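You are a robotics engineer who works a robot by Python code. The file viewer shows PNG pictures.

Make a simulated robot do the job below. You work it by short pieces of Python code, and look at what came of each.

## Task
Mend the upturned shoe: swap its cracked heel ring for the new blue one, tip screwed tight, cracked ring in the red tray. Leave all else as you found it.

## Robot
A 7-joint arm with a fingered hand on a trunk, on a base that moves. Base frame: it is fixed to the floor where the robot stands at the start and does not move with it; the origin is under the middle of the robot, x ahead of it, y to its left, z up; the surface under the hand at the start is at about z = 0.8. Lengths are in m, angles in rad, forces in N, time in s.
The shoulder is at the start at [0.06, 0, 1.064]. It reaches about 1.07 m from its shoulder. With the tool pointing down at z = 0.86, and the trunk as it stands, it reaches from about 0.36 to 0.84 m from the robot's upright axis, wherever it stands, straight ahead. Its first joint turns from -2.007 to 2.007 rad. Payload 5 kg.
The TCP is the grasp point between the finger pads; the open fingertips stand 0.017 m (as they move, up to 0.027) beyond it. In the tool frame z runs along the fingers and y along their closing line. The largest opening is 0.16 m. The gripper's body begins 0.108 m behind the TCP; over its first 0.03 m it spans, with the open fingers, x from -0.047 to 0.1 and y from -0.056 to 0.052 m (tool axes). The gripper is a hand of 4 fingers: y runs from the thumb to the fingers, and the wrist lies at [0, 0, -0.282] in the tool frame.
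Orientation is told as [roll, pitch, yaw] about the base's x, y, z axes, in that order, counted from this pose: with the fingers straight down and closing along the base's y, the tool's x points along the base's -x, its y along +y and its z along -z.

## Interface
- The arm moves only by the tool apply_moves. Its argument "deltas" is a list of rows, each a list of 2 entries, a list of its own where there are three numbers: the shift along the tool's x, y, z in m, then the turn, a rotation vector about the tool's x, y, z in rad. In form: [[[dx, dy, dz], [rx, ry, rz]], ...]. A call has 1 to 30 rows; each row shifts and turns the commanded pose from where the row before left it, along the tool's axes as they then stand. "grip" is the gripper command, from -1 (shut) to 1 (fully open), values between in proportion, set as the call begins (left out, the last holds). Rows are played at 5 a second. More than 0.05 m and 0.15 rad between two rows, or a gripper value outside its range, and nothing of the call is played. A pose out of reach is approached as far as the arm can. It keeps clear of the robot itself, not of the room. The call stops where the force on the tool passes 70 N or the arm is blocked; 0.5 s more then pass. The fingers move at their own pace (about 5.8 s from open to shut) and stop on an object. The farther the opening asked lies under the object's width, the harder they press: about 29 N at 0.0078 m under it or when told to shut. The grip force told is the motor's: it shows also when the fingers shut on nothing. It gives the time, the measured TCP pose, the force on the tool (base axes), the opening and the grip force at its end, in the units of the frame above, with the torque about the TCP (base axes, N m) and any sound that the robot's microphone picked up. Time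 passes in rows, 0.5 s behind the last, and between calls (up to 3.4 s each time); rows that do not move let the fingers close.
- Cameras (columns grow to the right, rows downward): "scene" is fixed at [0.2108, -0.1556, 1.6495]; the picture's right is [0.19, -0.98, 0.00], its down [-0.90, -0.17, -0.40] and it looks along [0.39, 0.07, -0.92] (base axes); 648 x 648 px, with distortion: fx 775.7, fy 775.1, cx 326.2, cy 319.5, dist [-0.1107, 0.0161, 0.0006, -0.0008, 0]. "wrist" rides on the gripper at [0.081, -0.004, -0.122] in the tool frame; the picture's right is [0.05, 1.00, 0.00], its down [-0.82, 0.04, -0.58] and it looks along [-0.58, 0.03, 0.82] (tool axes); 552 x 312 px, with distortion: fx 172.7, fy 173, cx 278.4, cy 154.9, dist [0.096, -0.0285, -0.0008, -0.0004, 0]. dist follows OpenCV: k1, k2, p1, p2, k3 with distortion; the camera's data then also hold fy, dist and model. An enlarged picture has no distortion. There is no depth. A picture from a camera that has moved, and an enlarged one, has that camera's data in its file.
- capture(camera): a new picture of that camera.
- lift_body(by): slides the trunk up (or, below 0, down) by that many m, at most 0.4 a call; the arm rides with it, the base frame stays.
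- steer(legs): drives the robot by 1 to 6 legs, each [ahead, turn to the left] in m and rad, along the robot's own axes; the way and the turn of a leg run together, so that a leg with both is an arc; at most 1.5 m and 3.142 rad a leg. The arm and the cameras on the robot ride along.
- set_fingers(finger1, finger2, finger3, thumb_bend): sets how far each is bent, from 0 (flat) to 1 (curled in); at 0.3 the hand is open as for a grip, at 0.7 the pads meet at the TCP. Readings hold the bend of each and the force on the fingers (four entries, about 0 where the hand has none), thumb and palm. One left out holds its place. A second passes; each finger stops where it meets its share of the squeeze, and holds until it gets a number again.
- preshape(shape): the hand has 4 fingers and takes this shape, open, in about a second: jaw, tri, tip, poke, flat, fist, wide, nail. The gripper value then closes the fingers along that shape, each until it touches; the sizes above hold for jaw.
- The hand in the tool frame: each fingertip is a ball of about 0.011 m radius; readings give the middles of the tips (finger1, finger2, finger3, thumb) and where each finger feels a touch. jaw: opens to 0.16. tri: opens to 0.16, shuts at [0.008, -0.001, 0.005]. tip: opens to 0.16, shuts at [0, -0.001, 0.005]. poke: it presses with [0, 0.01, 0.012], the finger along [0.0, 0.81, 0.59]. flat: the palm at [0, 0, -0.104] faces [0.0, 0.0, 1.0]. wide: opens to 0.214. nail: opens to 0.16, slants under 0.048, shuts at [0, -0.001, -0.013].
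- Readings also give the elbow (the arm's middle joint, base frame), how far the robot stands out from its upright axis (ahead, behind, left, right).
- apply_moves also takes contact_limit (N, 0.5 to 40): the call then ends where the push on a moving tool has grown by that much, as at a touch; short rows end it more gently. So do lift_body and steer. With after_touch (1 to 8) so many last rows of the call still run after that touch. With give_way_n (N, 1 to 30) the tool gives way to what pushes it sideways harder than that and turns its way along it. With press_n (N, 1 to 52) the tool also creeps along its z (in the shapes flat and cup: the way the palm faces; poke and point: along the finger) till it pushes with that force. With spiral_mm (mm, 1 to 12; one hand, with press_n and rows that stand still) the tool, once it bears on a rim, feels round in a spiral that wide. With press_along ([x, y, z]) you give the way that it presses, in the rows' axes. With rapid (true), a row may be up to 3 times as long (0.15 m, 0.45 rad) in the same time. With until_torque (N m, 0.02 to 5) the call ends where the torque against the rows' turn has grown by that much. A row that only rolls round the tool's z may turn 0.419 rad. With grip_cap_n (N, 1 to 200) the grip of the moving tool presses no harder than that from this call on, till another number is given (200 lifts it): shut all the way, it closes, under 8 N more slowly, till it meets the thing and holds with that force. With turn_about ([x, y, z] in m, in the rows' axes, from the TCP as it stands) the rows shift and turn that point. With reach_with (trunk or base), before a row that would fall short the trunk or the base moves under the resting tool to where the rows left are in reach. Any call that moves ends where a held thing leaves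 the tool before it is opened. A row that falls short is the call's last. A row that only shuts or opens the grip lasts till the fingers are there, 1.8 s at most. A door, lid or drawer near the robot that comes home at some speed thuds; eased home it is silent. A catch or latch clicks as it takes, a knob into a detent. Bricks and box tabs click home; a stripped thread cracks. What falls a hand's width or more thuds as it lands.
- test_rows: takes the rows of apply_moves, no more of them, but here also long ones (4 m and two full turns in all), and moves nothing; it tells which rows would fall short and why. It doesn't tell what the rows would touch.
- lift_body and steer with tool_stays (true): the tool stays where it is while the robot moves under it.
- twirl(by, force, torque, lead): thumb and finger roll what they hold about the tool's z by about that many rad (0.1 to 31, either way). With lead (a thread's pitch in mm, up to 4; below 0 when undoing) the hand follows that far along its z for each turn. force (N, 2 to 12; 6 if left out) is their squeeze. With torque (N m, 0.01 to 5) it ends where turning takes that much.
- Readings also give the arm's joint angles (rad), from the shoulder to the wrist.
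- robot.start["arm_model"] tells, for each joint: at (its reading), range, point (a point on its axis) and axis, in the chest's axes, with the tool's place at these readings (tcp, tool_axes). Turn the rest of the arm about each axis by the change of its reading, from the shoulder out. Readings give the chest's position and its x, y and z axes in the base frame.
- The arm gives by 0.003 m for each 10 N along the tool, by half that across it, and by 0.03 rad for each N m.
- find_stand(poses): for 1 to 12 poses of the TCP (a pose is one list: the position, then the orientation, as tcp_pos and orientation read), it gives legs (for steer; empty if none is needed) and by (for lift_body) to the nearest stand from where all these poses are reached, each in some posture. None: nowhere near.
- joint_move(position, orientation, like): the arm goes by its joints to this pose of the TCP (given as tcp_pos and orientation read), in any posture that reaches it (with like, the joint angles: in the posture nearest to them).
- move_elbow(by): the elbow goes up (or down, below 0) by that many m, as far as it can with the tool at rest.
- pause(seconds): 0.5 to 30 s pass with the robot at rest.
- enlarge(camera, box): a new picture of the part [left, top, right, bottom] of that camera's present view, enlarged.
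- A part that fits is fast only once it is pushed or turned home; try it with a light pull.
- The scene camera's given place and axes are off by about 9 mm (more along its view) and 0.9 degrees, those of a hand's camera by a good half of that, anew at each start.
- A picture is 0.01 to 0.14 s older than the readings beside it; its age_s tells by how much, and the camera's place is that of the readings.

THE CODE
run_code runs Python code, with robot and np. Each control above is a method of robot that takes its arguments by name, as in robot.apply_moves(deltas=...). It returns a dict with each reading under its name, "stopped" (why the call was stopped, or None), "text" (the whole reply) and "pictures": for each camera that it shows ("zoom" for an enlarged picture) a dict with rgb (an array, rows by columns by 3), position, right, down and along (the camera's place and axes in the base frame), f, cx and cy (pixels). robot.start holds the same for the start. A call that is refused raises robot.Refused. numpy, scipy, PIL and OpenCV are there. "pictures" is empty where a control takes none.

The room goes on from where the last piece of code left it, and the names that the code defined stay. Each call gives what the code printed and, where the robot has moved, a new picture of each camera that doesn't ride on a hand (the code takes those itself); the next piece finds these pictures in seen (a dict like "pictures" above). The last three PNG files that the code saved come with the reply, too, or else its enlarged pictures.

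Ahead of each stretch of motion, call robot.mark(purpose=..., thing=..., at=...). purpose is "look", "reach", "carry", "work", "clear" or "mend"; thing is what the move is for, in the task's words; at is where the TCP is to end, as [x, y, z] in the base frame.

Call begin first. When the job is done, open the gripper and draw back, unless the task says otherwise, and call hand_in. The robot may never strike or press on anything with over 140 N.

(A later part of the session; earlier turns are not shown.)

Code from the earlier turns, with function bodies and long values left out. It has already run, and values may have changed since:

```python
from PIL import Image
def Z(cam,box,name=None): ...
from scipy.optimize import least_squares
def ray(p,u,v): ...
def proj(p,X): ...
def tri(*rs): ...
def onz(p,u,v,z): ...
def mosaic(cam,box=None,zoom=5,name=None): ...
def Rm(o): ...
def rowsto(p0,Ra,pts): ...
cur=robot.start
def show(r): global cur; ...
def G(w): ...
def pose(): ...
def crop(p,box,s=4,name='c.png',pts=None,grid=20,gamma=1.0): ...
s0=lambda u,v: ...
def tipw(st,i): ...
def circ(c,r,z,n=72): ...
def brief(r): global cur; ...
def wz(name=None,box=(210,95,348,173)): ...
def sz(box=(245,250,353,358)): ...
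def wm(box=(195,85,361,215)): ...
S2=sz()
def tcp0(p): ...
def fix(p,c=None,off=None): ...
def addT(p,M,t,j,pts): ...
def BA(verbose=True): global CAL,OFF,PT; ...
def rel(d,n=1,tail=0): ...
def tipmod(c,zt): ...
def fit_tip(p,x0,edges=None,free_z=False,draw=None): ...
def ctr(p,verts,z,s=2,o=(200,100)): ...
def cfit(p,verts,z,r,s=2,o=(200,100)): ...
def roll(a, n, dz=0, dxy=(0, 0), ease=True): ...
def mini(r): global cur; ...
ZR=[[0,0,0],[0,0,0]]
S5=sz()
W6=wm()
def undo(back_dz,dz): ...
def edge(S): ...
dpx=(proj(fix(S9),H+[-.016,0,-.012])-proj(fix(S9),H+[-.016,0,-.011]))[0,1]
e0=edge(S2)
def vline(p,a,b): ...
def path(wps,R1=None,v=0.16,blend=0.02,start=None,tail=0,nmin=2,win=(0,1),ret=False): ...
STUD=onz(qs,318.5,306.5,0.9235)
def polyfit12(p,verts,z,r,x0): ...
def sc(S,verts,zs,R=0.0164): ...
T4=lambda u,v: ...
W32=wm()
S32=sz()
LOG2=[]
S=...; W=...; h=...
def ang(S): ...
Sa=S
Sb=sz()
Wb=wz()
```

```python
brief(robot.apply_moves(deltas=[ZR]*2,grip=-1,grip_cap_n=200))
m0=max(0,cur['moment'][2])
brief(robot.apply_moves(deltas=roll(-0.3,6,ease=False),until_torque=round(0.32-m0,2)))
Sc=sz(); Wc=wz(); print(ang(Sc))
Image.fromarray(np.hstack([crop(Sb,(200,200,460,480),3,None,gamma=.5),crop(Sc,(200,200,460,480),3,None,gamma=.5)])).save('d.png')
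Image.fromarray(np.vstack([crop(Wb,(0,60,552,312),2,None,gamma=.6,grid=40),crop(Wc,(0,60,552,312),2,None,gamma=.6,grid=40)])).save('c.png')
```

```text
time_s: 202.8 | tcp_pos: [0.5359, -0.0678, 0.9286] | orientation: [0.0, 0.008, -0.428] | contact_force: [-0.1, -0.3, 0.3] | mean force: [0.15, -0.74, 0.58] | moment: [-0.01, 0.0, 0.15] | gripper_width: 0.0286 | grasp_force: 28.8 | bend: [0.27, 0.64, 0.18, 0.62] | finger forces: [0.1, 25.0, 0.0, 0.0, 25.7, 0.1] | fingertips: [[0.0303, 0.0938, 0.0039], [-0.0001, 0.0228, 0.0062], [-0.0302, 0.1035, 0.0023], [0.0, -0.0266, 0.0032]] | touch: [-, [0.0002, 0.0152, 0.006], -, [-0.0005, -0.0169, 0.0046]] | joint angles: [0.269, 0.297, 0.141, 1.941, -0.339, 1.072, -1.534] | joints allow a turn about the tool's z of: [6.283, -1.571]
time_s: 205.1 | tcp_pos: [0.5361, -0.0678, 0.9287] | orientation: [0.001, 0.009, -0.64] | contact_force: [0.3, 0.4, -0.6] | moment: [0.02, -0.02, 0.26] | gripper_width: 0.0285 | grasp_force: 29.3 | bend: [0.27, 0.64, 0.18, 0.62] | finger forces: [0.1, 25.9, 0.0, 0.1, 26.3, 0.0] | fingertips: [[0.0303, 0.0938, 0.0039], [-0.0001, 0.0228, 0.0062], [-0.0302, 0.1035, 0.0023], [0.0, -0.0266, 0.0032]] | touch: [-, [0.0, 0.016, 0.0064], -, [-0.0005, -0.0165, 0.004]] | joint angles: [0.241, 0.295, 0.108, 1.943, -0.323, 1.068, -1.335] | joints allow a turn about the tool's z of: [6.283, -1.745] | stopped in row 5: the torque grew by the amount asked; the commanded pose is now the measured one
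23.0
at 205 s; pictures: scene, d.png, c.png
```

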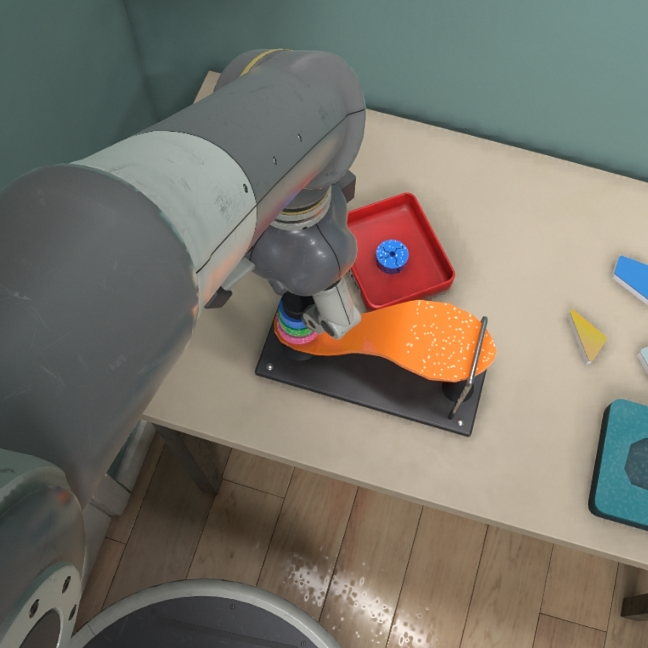

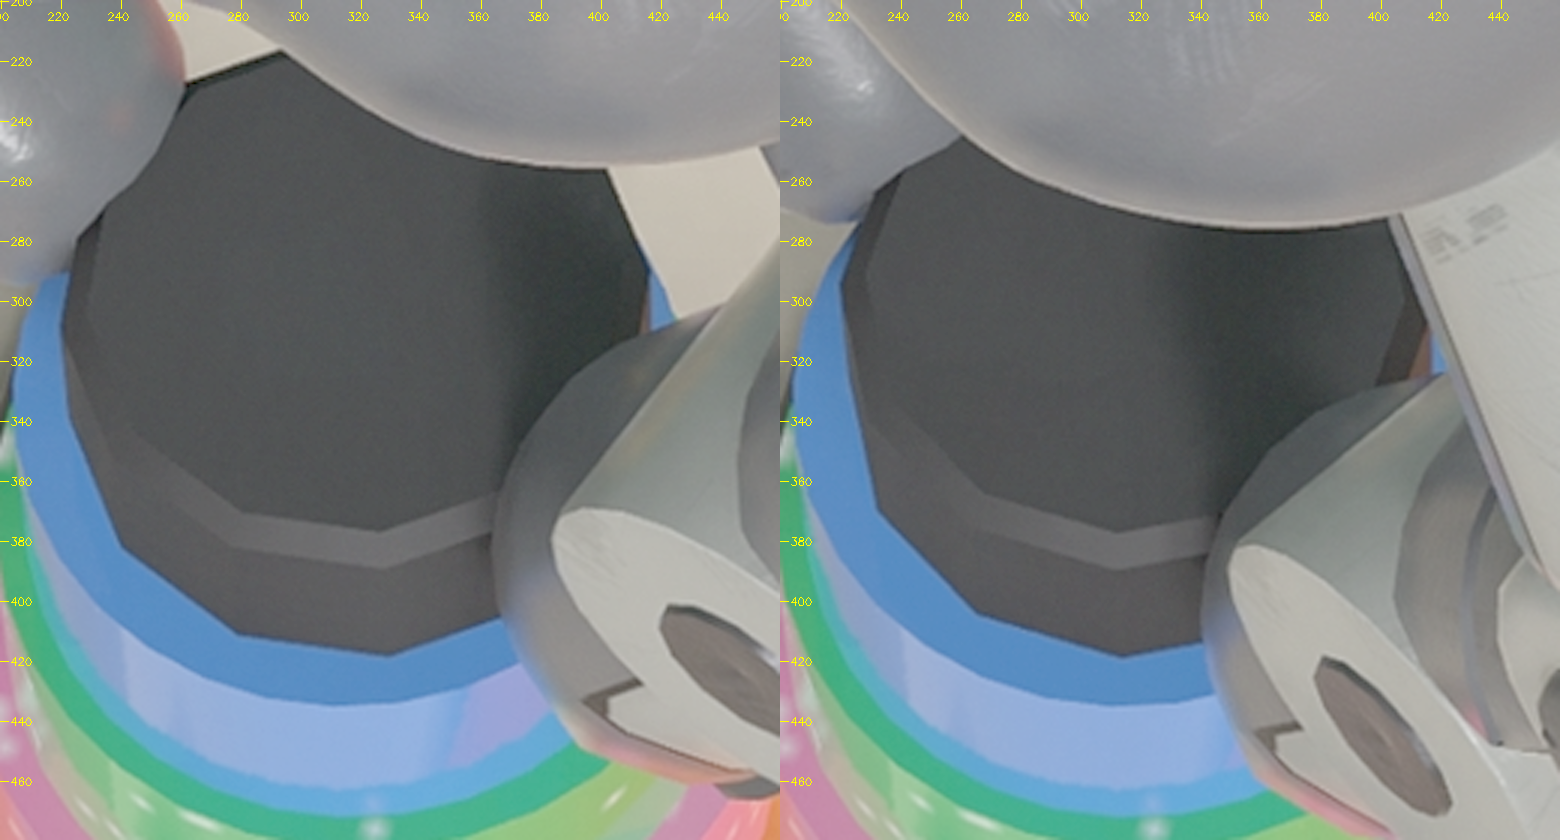

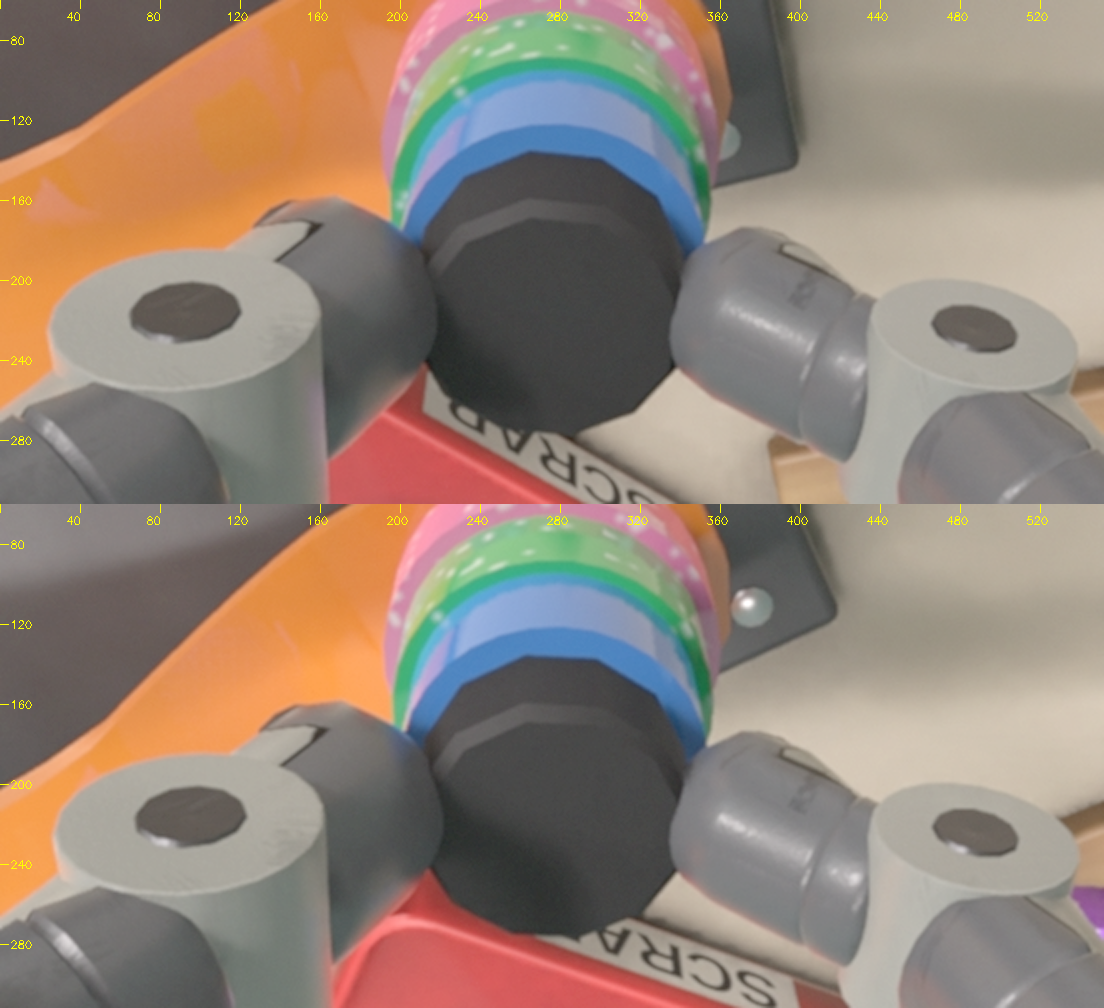

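```python
brief(robot.apply_moves(deltas=roll(-0.24,6,ease=False),until_torque=0.2))
Sd=sz(); Wd=wz(); print(ang(Sd))
Image.fromarray(np.hstack([crop(Sc,(200,200,460,480),3,None,gamma=.5),crop(Sd,(200,200,460,480),3,None,gamma=.5)])).save('d.png')
Image.fromarray(np.vstack([crop(Wc,(0,60,552,312),2,None,gamma=.6,grid=40),crop(Wd,(0,60,552,312),2,None,gamma=.6,grid=40)])).save('c.png')
```

```text
time_s: 207.6 | tcp_pos: [0.5342, -0.0675, 0.9294] | orientation: [-0.004, 0.014, -0.877] | contact_force: [-4.1, 2.8, 0.6] | moment: [-0.02, 0.08, 0.22] | gripper_width: 0.0283 | grasp_force: 29.2 | bend: [0.27, 0.64, 0.18, 0.62] | finger forces: [0.0, 26.3, 0.0, 0.1, 25.9, 0.0] | fingertips: [[0.0303, 0.0938, 0.0039], [-0.0001, 0.0228, 0.0062], [-0.0302, 0.1035, 0.0023], [0.0, -0.0259, 0.0037]] | touch: [-, [-0.0018, 0.0149, 0.0053], -, [-0.0021, -0.0177, 0.0041]] | joint angles: [0.208, 0.295, 0.072, 1.939, -0.309, 1.077, -1.112] | joints allow a turn about the tool's z of: [6.109, -2.094]
17.0
at 208 s; pictures: scene, d.png, c.png
```

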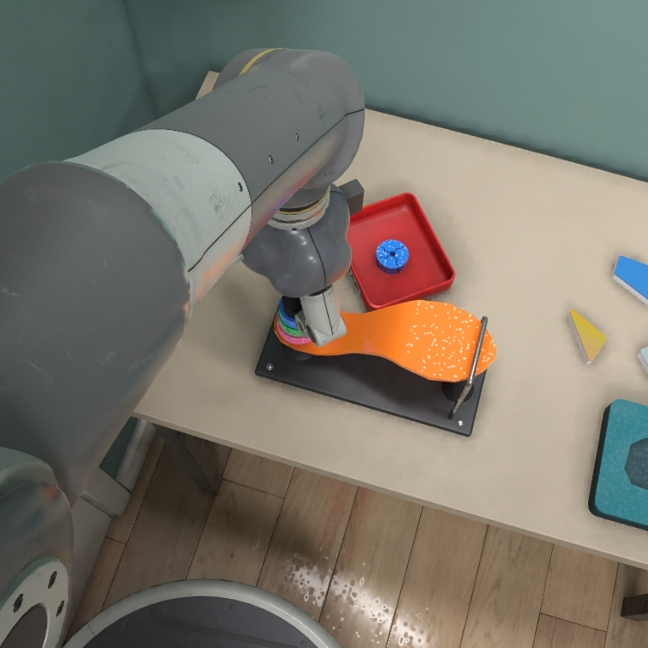

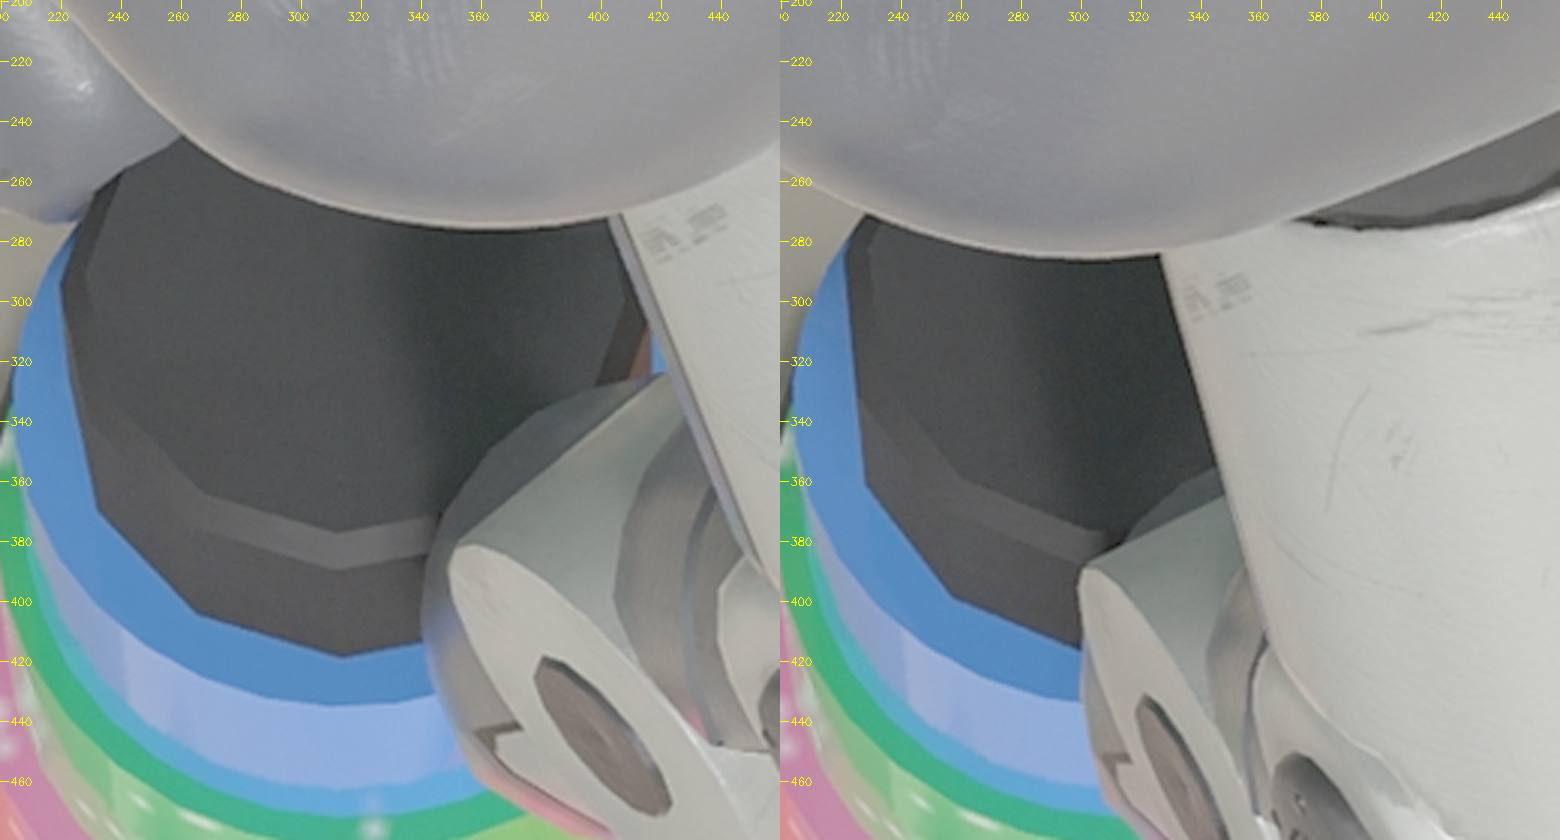

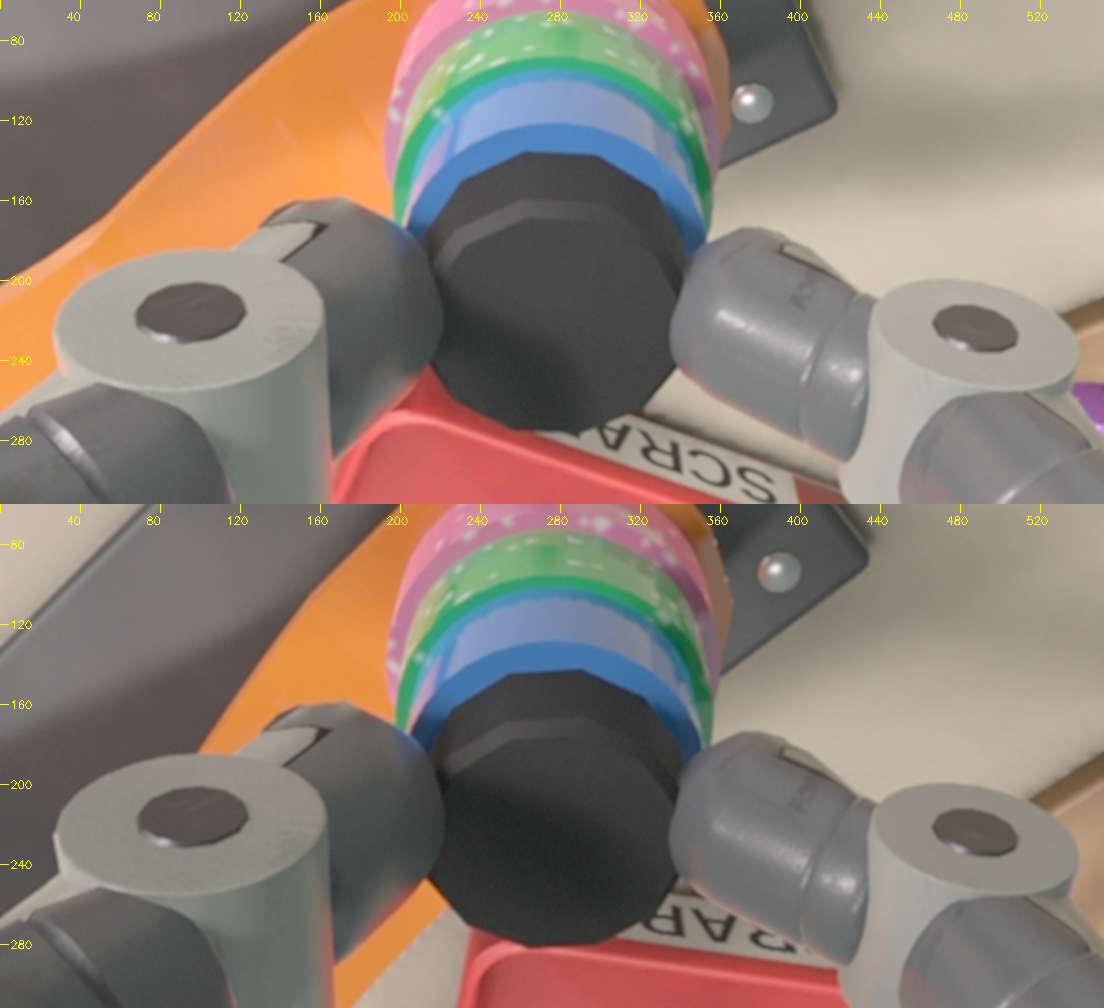

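```python
robot.mark(purpose='clear',thing='heel tip',at=[0.535,-0.068,1.04])
p=np.array(cur['tcp_pos'])
brief(robot.apply_moves(deltas=[ZR]+path([(p[0],p[1],1.04)],v=0.12),grip=1))
Se=sz(); Sf=sz((150,100,510,460))
Image.fromarray(np.hstack([crop(S2,(160,180,500,600),2,None,gamma=.7,grid=40),crop(Se,(160,180,500,600),2,None,gamma=.7,grid=40)])).save('d.png')
Image.fromarray(Sf['rgb']).save('c.png')
Mf=mosaic('wrist',[0,0,552,240],3,'e.png')
```

```text
time_s: 211.4 | tcp_pos: [0.5364, -0.0683, 1.0394] | orientation: [0.004, 0.01, -0.888] | contact_force: [0.5, 0.2, -0.3] | moment: [-0.02, -0.03, -0.01] | gripper_width: 0.16 | grasp_force: 0.2 | bend: [0.02, 0.3, 0.01, 0.3] | finger forces: [0.0, 0.1, 0.0, 0.0, 0.0, 0.0] | fingertips: [[0.0294, 0.1252, -0.0151], [0.0002, 0.0914, 0.0062], [-0.0306, 0.1242, -0.0148], [-0.001, -0.0925, 0.0044]] | joint angles: [0.211, 0.171, 0.07, 1.799, -0.398, 1.389, -1.218] | joints allow a turn about the tool's z of: [4.363, -1.745]
at 211 s; pictures: scene, d.png, c.png, e.png
```

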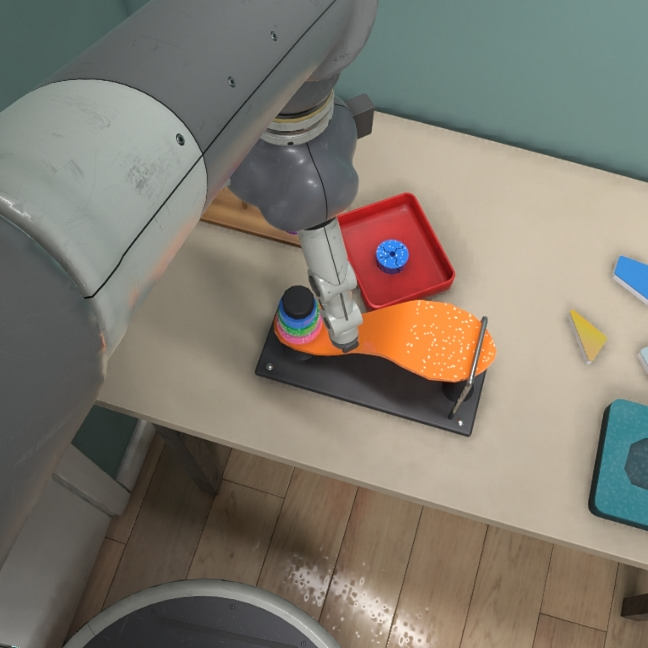

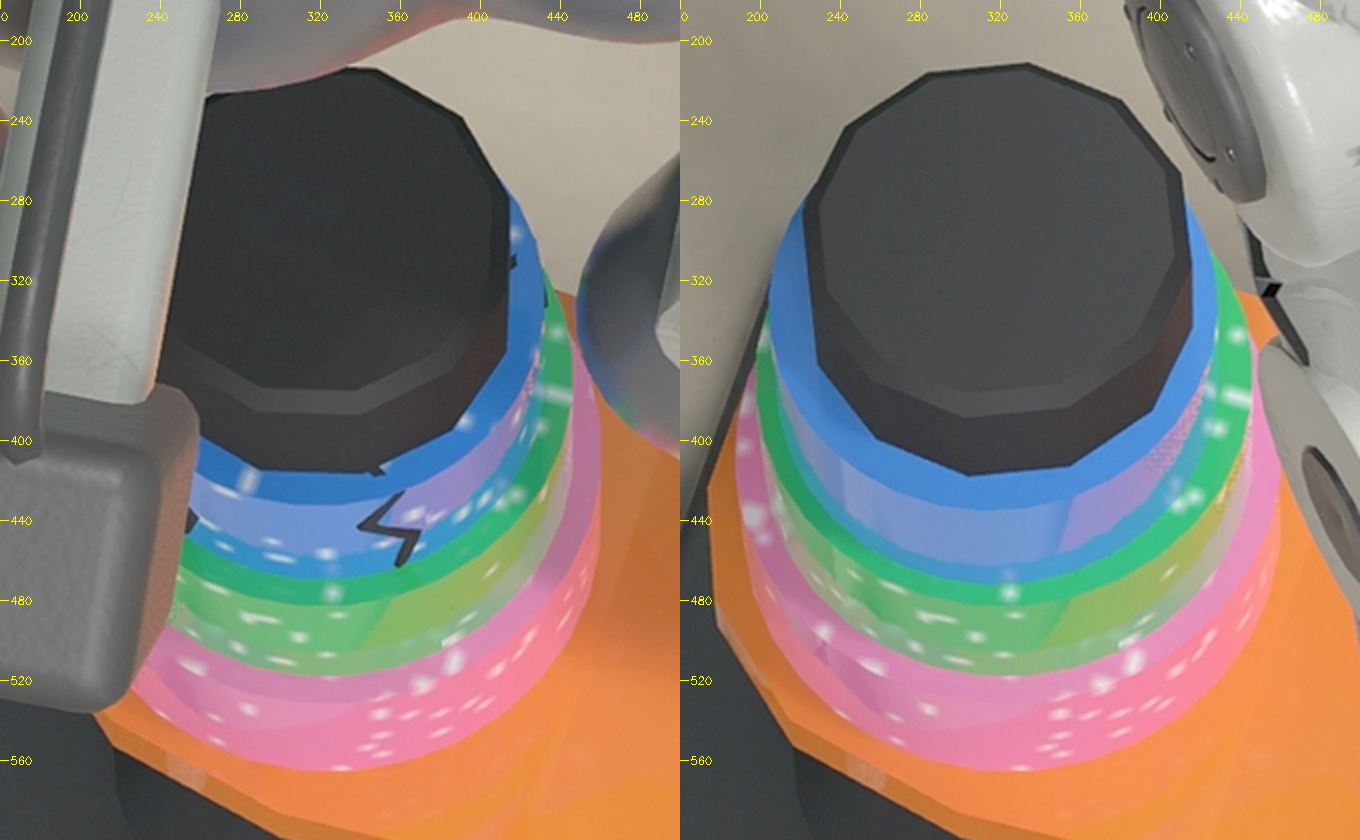

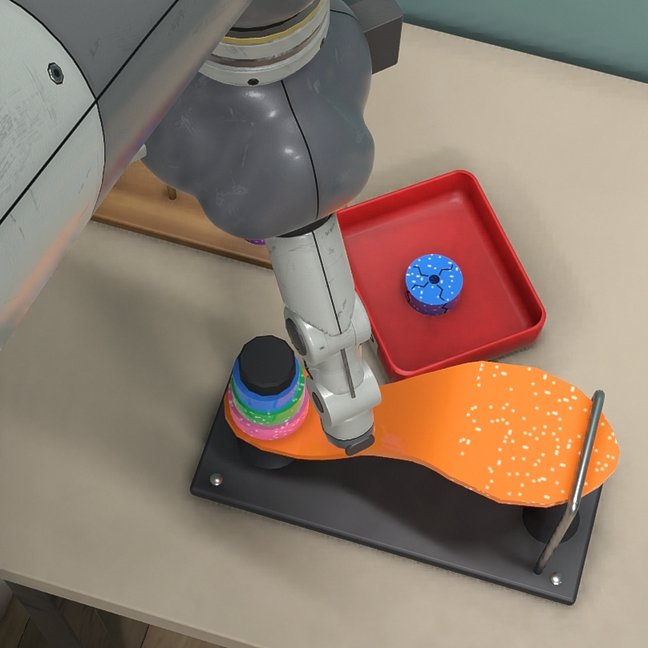

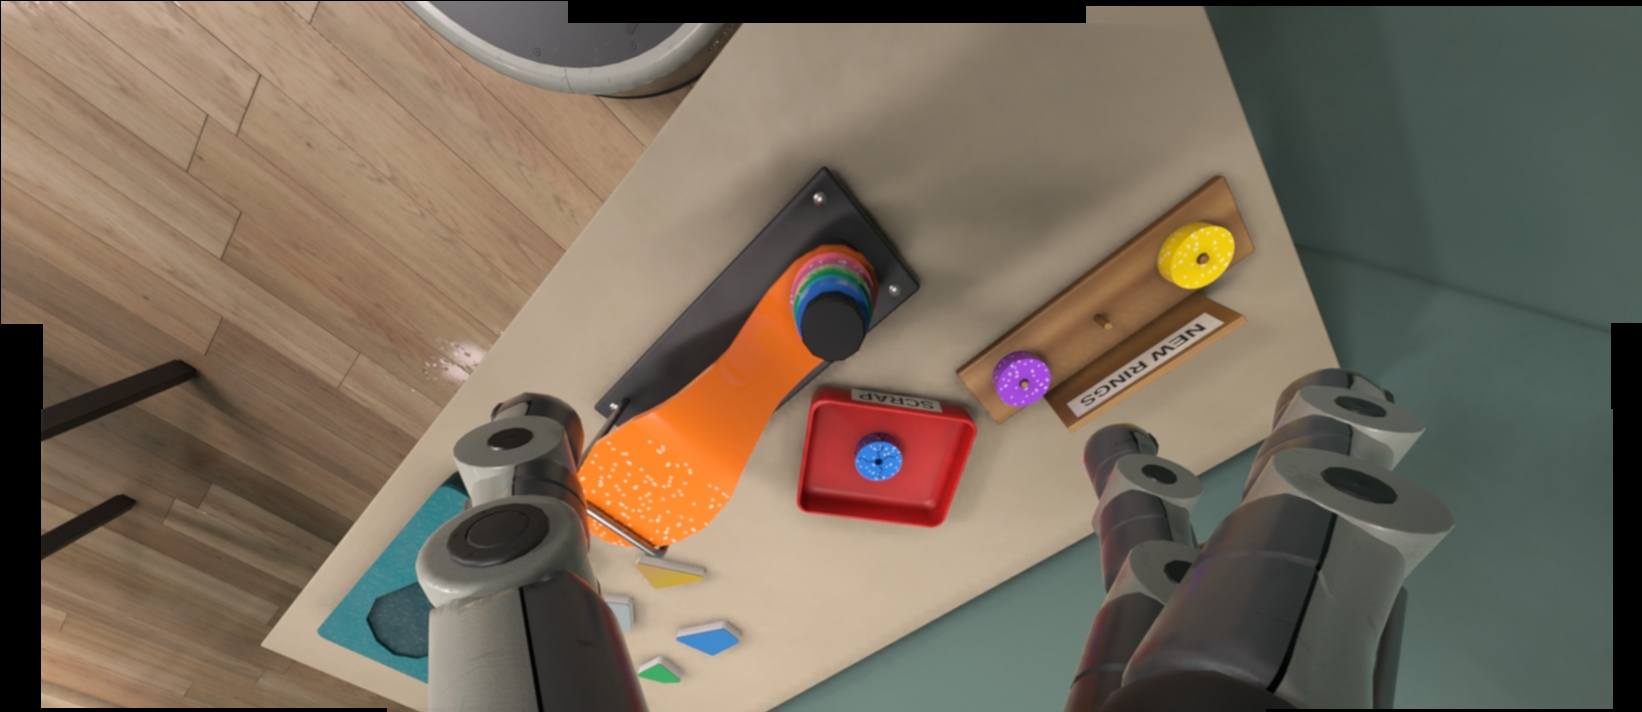

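Request:
hand_in()

```text
Handed in.
```

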